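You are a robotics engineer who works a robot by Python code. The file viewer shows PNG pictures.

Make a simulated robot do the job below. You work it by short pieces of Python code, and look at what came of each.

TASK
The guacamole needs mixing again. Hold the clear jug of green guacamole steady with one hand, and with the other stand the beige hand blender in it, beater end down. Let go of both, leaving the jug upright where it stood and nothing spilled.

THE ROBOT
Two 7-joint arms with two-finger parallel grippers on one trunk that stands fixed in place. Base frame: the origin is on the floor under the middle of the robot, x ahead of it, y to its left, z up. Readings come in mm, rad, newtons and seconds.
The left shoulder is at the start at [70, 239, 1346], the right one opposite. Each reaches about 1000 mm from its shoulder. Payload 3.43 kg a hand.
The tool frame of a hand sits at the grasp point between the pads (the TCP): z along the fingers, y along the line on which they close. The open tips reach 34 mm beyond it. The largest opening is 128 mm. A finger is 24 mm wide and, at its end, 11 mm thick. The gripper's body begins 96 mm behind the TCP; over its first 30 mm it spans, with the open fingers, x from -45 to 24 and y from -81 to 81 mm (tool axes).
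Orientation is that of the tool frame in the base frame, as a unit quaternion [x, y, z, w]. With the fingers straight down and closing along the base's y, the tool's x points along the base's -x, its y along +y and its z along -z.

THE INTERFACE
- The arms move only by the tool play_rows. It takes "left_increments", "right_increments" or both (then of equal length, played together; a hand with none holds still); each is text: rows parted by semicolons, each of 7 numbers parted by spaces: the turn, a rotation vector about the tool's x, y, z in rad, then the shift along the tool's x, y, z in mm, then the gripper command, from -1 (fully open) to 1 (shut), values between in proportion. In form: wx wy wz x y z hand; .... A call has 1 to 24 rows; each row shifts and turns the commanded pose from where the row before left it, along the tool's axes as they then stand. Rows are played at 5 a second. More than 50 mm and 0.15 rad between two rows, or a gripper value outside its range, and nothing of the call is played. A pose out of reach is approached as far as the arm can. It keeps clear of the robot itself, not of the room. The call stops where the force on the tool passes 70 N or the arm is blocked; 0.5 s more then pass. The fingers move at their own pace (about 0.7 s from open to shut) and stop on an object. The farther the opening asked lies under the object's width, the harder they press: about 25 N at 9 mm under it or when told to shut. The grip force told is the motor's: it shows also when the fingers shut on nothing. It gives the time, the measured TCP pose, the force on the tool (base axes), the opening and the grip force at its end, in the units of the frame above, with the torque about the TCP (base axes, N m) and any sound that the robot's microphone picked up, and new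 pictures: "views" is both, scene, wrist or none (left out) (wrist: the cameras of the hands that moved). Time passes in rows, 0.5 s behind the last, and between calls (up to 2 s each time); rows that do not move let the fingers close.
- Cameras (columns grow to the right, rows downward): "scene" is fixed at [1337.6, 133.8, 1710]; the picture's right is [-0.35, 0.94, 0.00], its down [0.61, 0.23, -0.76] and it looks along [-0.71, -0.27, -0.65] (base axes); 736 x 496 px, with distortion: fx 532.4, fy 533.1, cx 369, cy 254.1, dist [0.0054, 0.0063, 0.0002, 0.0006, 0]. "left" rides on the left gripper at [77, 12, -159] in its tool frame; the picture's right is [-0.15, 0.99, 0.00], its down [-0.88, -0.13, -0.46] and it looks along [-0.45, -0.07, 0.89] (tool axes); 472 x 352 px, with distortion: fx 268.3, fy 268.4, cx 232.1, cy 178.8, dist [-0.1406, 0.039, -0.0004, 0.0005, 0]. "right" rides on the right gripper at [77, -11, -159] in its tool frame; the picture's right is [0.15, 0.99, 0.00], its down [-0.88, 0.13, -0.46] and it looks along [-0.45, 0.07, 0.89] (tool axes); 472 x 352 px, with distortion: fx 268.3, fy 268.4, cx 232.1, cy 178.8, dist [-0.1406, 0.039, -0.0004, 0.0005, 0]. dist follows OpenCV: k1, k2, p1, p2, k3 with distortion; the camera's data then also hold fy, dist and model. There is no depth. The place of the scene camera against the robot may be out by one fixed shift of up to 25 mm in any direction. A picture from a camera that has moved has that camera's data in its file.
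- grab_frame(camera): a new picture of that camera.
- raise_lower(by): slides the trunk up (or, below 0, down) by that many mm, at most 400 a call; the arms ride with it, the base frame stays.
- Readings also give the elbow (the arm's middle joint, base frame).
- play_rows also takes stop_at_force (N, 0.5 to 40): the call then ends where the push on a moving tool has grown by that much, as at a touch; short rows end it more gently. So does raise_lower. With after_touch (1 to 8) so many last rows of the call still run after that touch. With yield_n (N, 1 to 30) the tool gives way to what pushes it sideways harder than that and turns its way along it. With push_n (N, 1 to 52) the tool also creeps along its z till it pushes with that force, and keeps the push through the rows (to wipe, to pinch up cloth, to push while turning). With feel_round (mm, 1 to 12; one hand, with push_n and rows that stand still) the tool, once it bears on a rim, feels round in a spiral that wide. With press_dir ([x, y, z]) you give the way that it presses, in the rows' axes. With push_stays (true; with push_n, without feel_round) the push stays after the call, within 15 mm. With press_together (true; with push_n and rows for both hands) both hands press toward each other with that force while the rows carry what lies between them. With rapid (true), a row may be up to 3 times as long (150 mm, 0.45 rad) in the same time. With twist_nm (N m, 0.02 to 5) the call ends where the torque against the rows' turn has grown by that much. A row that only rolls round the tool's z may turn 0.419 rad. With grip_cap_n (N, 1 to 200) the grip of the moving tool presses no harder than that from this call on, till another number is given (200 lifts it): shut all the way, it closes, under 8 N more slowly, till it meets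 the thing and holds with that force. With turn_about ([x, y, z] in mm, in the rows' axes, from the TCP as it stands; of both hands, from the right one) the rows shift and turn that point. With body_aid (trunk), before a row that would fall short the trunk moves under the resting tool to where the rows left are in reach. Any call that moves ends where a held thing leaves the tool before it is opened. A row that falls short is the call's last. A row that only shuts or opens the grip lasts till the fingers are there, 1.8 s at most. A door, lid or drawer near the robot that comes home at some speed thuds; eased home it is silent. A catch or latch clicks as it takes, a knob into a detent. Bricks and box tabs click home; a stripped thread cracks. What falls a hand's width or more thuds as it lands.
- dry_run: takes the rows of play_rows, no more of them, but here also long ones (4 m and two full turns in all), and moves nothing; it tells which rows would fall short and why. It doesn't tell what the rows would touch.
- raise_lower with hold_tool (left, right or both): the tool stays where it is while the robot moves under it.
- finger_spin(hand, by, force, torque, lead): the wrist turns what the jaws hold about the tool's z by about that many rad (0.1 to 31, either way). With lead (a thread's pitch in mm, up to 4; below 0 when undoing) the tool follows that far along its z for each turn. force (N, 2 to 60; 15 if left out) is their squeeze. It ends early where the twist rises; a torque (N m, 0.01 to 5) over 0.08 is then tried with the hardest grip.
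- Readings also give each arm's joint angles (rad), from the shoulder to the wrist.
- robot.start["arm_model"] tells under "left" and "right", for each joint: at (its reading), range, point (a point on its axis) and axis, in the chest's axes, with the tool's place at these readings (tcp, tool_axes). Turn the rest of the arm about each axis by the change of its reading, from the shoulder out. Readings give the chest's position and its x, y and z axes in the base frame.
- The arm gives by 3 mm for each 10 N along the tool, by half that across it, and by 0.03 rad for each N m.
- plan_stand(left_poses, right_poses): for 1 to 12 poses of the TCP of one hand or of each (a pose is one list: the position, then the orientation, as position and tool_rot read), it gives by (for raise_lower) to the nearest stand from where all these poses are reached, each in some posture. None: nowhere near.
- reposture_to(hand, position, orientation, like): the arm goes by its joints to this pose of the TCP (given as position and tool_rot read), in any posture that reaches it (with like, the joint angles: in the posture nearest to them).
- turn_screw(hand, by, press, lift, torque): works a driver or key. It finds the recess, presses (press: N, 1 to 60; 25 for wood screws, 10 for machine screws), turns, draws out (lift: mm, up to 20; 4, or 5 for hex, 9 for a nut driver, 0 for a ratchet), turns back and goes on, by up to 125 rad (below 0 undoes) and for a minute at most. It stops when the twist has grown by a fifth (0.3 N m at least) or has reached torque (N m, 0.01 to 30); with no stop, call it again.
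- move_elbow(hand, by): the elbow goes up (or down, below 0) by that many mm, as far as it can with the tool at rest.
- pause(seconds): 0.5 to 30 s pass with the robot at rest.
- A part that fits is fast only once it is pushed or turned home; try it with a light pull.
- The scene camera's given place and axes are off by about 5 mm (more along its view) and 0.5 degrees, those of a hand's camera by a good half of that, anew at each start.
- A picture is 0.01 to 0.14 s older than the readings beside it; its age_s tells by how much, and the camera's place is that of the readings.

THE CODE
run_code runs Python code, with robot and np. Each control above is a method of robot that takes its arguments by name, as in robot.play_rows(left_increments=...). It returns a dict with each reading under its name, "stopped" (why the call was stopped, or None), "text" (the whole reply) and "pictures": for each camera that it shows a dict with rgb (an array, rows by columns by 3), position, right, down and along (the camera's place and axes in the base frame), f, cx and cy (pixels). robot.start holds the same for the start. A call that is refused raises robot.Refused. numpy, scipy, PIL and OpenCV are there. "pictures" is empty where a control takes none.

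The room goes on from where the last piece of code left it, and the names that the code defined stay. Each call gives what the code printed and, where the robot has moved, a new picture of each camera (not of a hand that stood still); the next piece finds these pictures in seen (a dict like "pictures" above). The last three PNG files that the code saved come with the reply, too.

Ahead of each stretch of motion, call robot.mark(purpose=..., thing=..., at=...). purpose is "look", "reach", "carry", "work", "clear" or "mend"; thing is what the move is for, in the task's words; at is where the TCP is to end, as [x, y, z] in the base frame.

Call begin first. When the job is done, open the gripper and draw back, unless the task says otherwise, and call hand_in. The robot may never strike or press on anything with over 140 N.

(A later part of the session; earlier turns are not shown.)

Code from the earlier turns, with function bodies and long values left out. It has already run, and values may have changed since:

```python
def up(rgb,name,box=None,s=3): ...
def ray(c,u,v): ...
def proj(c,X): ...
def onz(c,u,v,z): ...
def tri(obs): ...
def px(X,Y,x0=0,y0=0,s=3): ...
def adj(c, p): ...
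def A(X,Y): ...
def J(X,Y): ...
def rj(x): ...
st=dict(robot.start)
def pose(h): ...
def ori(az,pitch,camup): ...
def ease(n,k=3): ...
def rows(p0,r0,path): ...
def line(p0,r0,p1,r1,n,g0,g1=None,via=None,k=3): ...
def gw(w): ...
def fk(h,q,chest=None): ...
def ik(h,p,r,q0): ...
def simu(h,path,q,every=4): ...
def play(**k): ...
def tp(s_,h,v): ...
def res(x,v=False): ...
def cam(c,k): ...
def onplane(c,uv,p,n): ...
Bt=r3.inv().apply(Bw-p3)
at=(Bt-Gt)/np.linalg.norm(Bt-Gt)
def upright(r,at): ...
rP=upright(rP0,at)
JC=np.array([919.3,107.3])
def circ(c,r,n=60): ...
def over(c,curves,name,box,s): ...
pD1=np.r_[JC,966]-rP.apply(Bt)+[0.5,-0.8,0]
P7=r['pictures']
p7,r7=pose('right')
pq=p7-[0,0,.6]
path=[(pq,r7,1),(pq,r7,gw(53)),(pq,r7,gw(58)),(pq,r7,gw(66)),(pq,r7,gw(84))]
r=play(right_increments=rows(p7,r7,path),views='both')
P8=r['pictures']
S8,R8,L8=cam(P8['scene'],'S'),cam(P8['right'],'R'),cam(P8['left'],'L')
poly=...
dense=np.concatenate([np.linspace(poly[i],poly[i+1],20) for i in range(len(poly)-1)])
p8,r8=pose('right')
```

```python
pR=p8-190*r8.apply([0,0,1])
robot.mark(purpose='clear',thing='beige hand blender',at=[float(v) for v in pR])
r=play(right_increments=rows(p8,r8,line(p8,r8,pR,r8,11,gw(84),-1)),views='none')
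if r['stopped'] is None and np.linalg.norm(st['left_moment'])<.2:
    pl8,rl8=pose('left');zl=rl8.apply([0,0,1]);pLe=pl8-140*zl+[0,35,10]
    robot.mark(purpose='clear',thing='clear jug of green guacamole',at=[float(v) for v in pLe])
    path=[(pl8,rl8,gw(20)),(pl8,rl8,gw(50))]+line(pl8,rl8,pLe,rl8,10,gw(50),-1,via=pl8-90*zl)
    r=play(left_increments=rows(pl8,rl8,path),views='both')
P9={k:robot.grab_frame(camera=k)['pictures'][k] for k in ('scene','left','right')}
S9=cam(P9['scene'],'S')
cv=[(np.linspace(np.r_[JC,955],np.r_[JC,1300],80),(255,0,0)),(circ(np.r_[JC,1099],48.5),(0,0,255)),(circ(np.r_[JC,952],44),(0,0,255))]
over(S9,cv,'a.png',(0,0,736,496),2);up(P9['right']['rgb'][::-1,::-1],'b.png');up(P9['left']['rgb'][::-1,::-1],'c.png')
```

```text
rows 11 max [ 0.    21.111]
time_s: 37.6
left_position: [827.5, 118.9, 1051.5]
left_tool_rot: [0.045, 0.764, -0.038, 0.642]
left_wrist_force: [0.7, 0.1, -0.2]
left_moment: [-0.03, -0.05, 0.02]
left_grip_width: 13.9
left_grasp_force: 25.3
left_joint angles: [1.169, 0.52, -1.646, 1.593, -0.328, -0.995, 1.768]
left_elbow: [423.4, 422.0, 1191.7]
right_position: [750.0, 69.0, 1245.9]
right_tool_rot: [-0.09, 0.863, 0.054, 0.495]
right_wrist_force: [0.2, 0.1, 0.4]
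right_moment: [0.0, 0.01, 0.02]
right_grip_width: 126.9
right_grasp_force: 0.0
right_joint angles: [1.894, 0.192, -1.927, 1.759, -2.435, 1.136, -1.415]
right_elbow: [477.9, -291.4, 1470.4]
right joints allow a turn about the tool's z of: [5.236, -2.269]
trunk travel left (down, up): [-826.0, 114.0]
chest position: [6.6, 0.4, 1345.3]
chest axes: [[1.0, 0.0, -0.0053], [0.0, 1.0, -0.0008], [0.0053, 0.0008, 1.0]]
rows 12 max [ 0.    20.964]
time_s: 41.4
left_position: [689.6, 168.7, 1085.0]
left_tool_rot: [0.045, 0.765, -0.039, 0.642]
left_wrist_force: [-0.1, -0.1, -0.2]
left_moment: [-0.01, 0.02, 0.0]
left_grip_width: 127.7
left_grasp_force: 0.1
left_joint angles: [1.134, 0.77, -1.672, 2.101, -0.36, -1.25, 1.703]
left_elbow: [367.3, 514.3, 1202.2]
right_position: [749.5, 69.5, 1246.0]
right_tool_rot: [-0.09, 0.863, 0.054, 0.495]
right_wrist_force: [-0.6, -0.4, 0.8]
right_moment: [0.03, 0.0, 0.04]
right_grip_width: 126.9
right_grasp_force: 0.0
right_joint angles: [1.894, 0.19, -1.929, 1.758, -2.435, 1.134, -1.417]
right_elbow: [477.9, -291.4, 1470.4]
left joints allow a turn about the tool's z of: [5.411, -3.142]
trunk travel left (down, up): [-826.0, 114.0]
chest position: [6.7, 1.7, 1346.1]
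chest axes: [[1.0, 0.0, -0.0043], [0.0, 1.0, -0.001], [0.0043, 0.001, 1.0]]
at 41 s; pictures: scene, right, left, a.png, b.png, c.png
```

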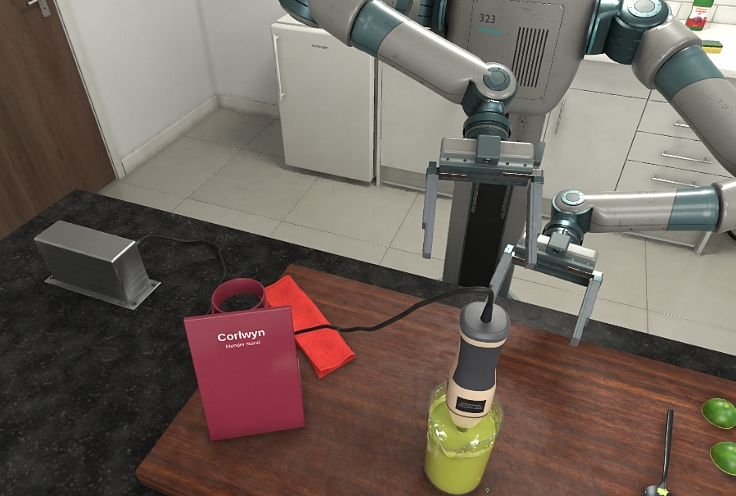

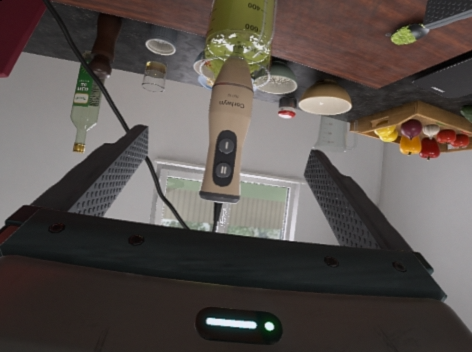

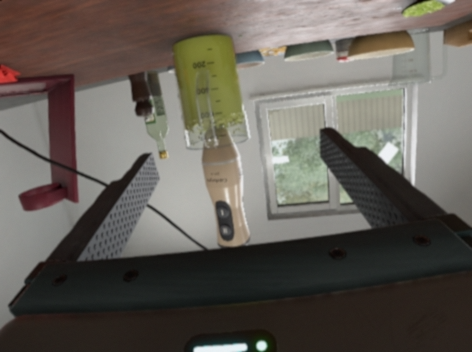

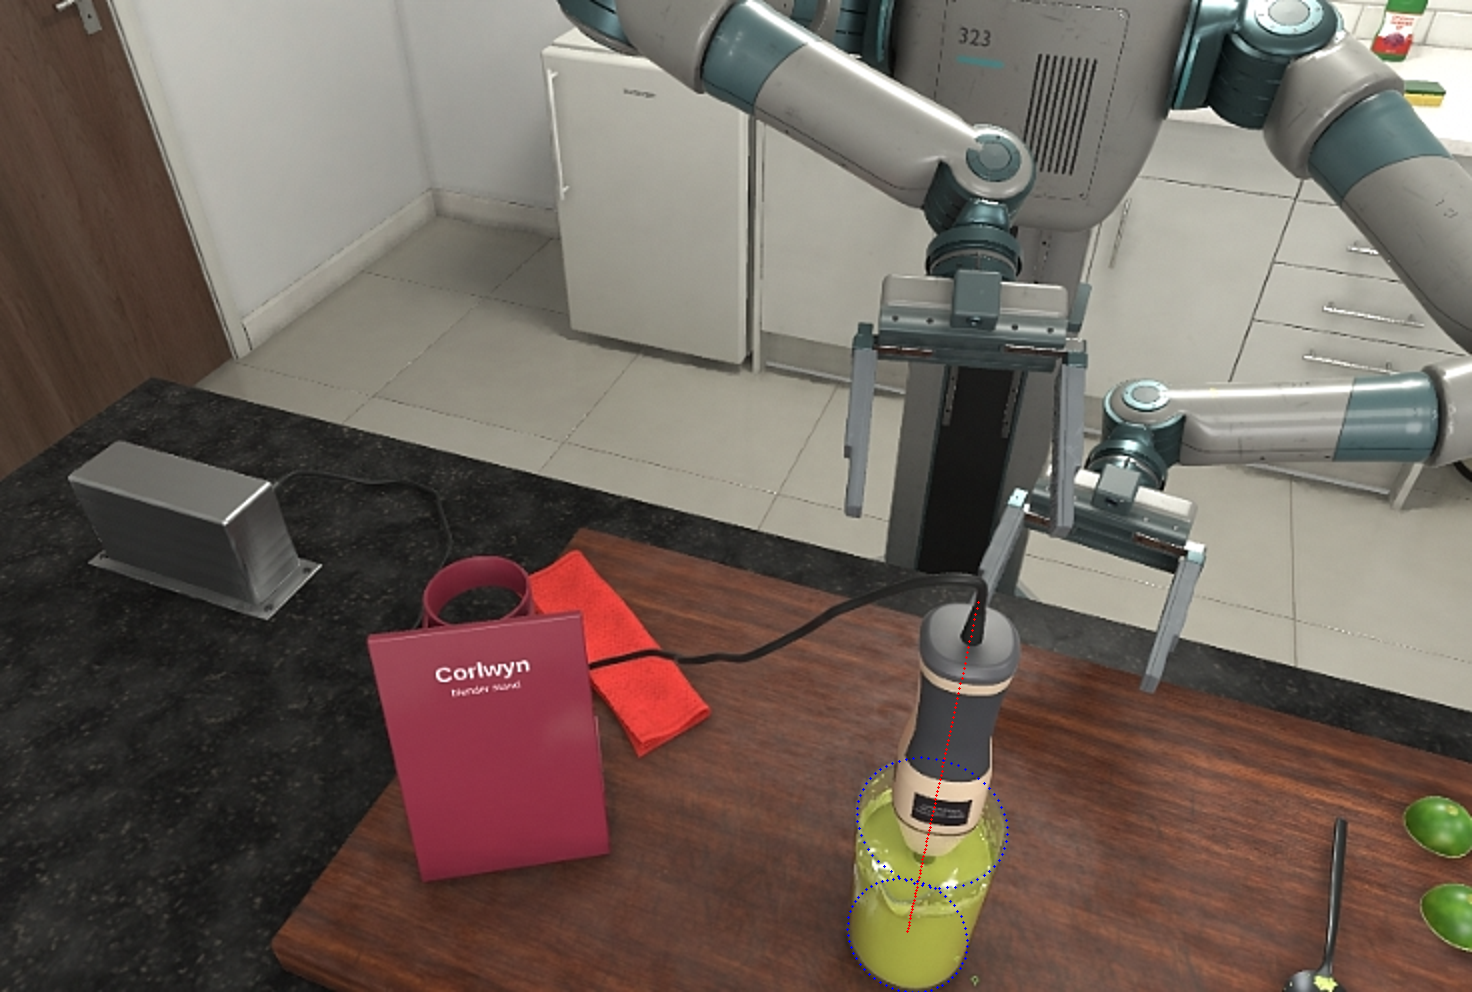

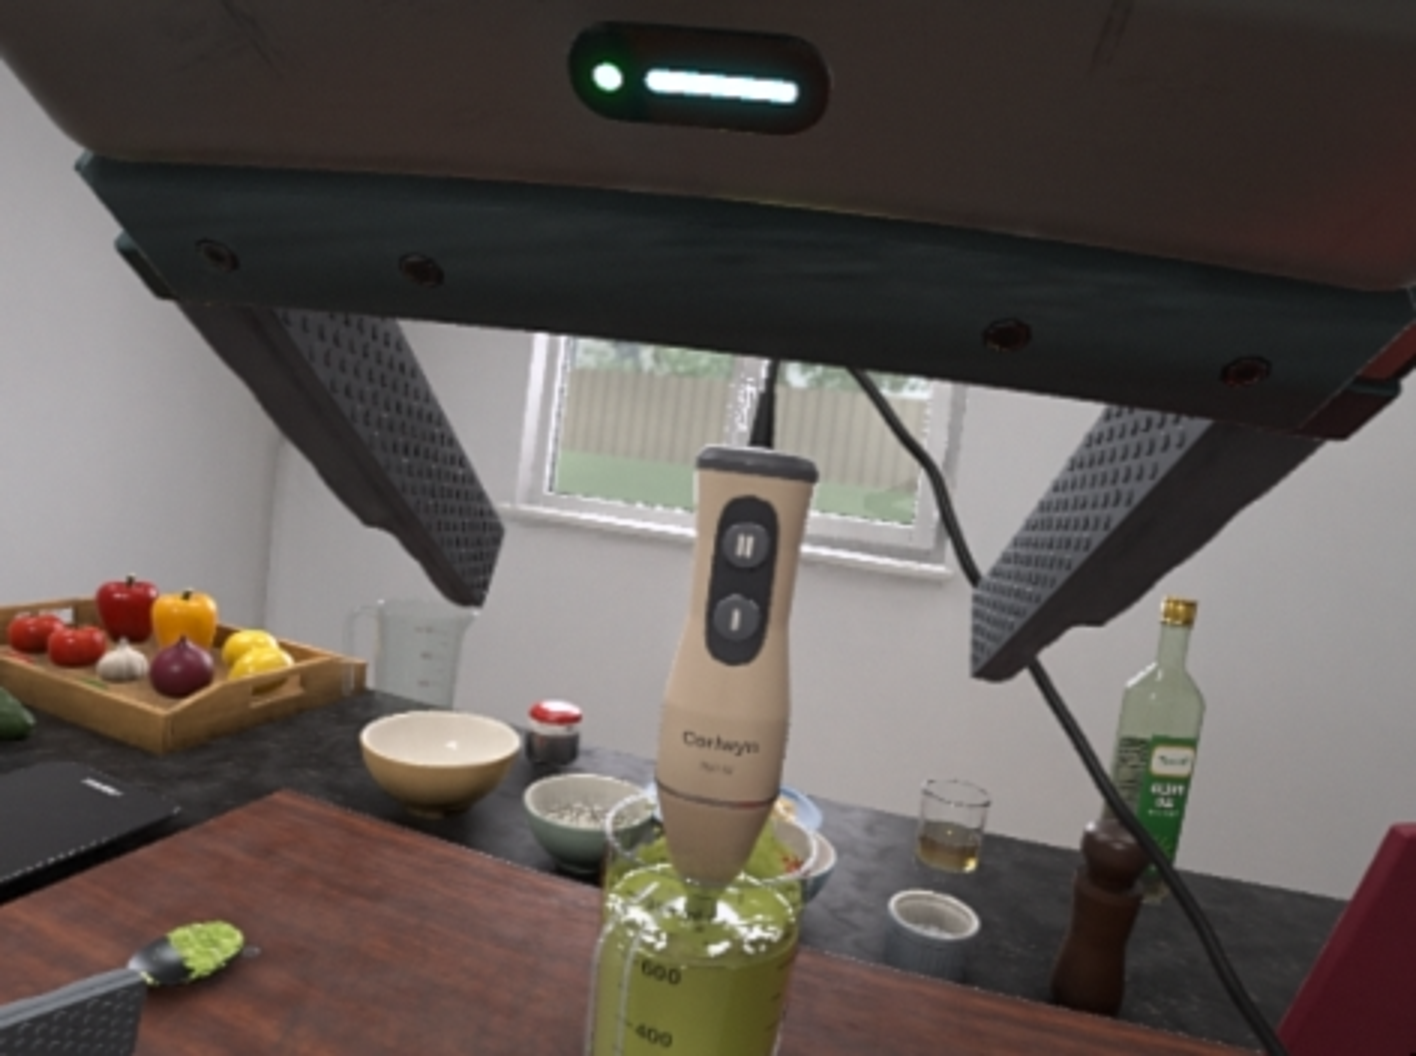

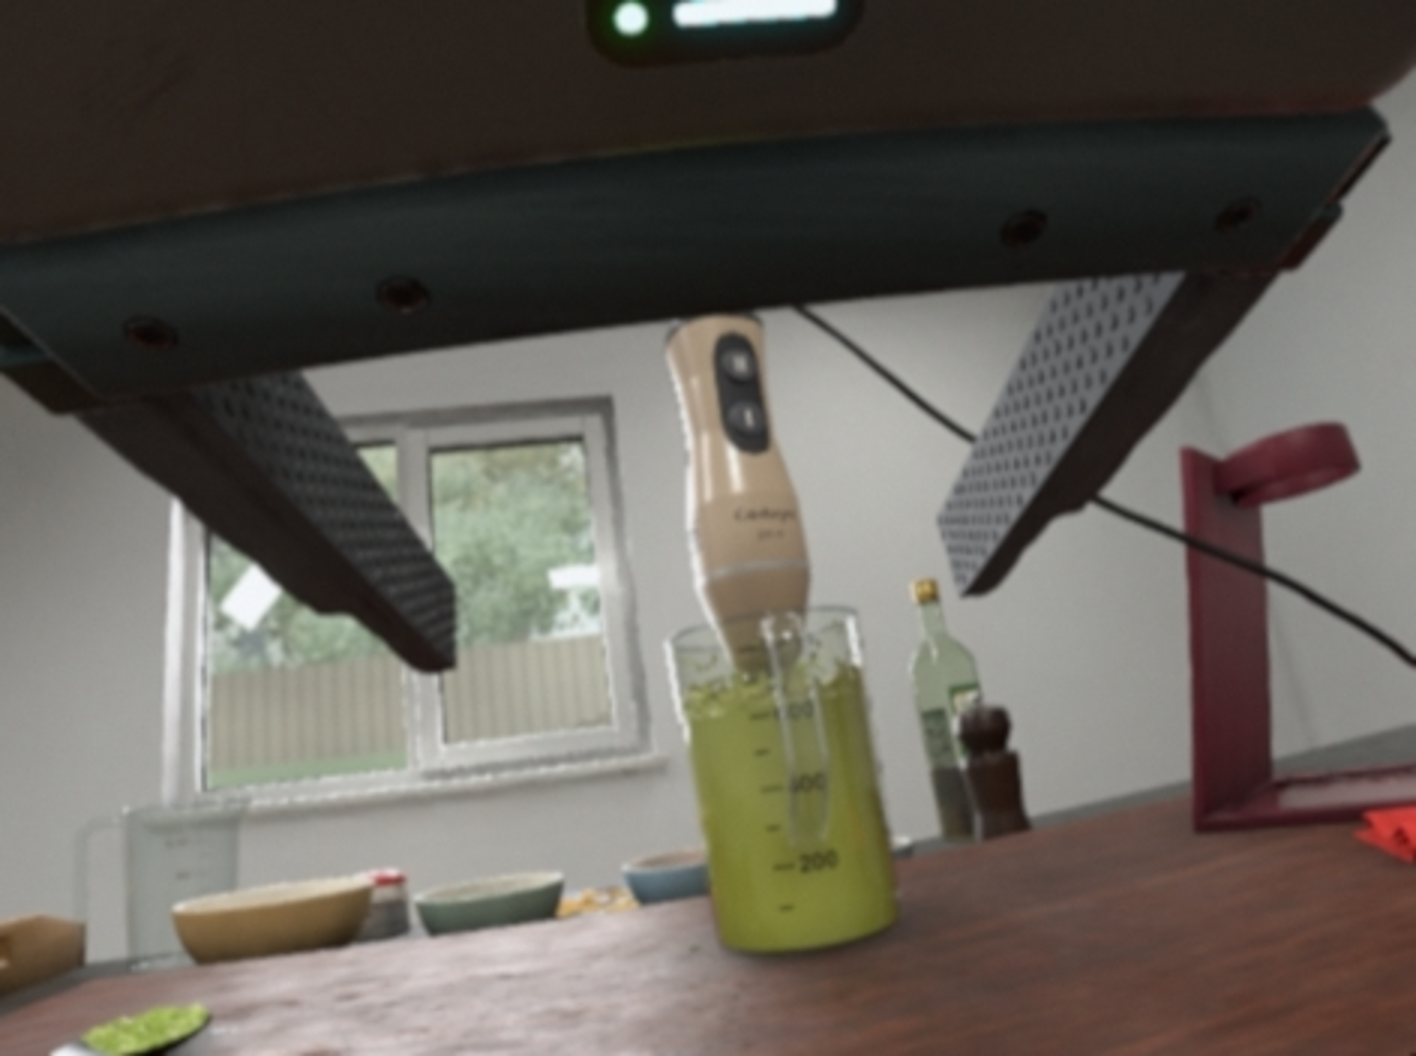

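Request:
hand_in()

```text
Handed in.
```

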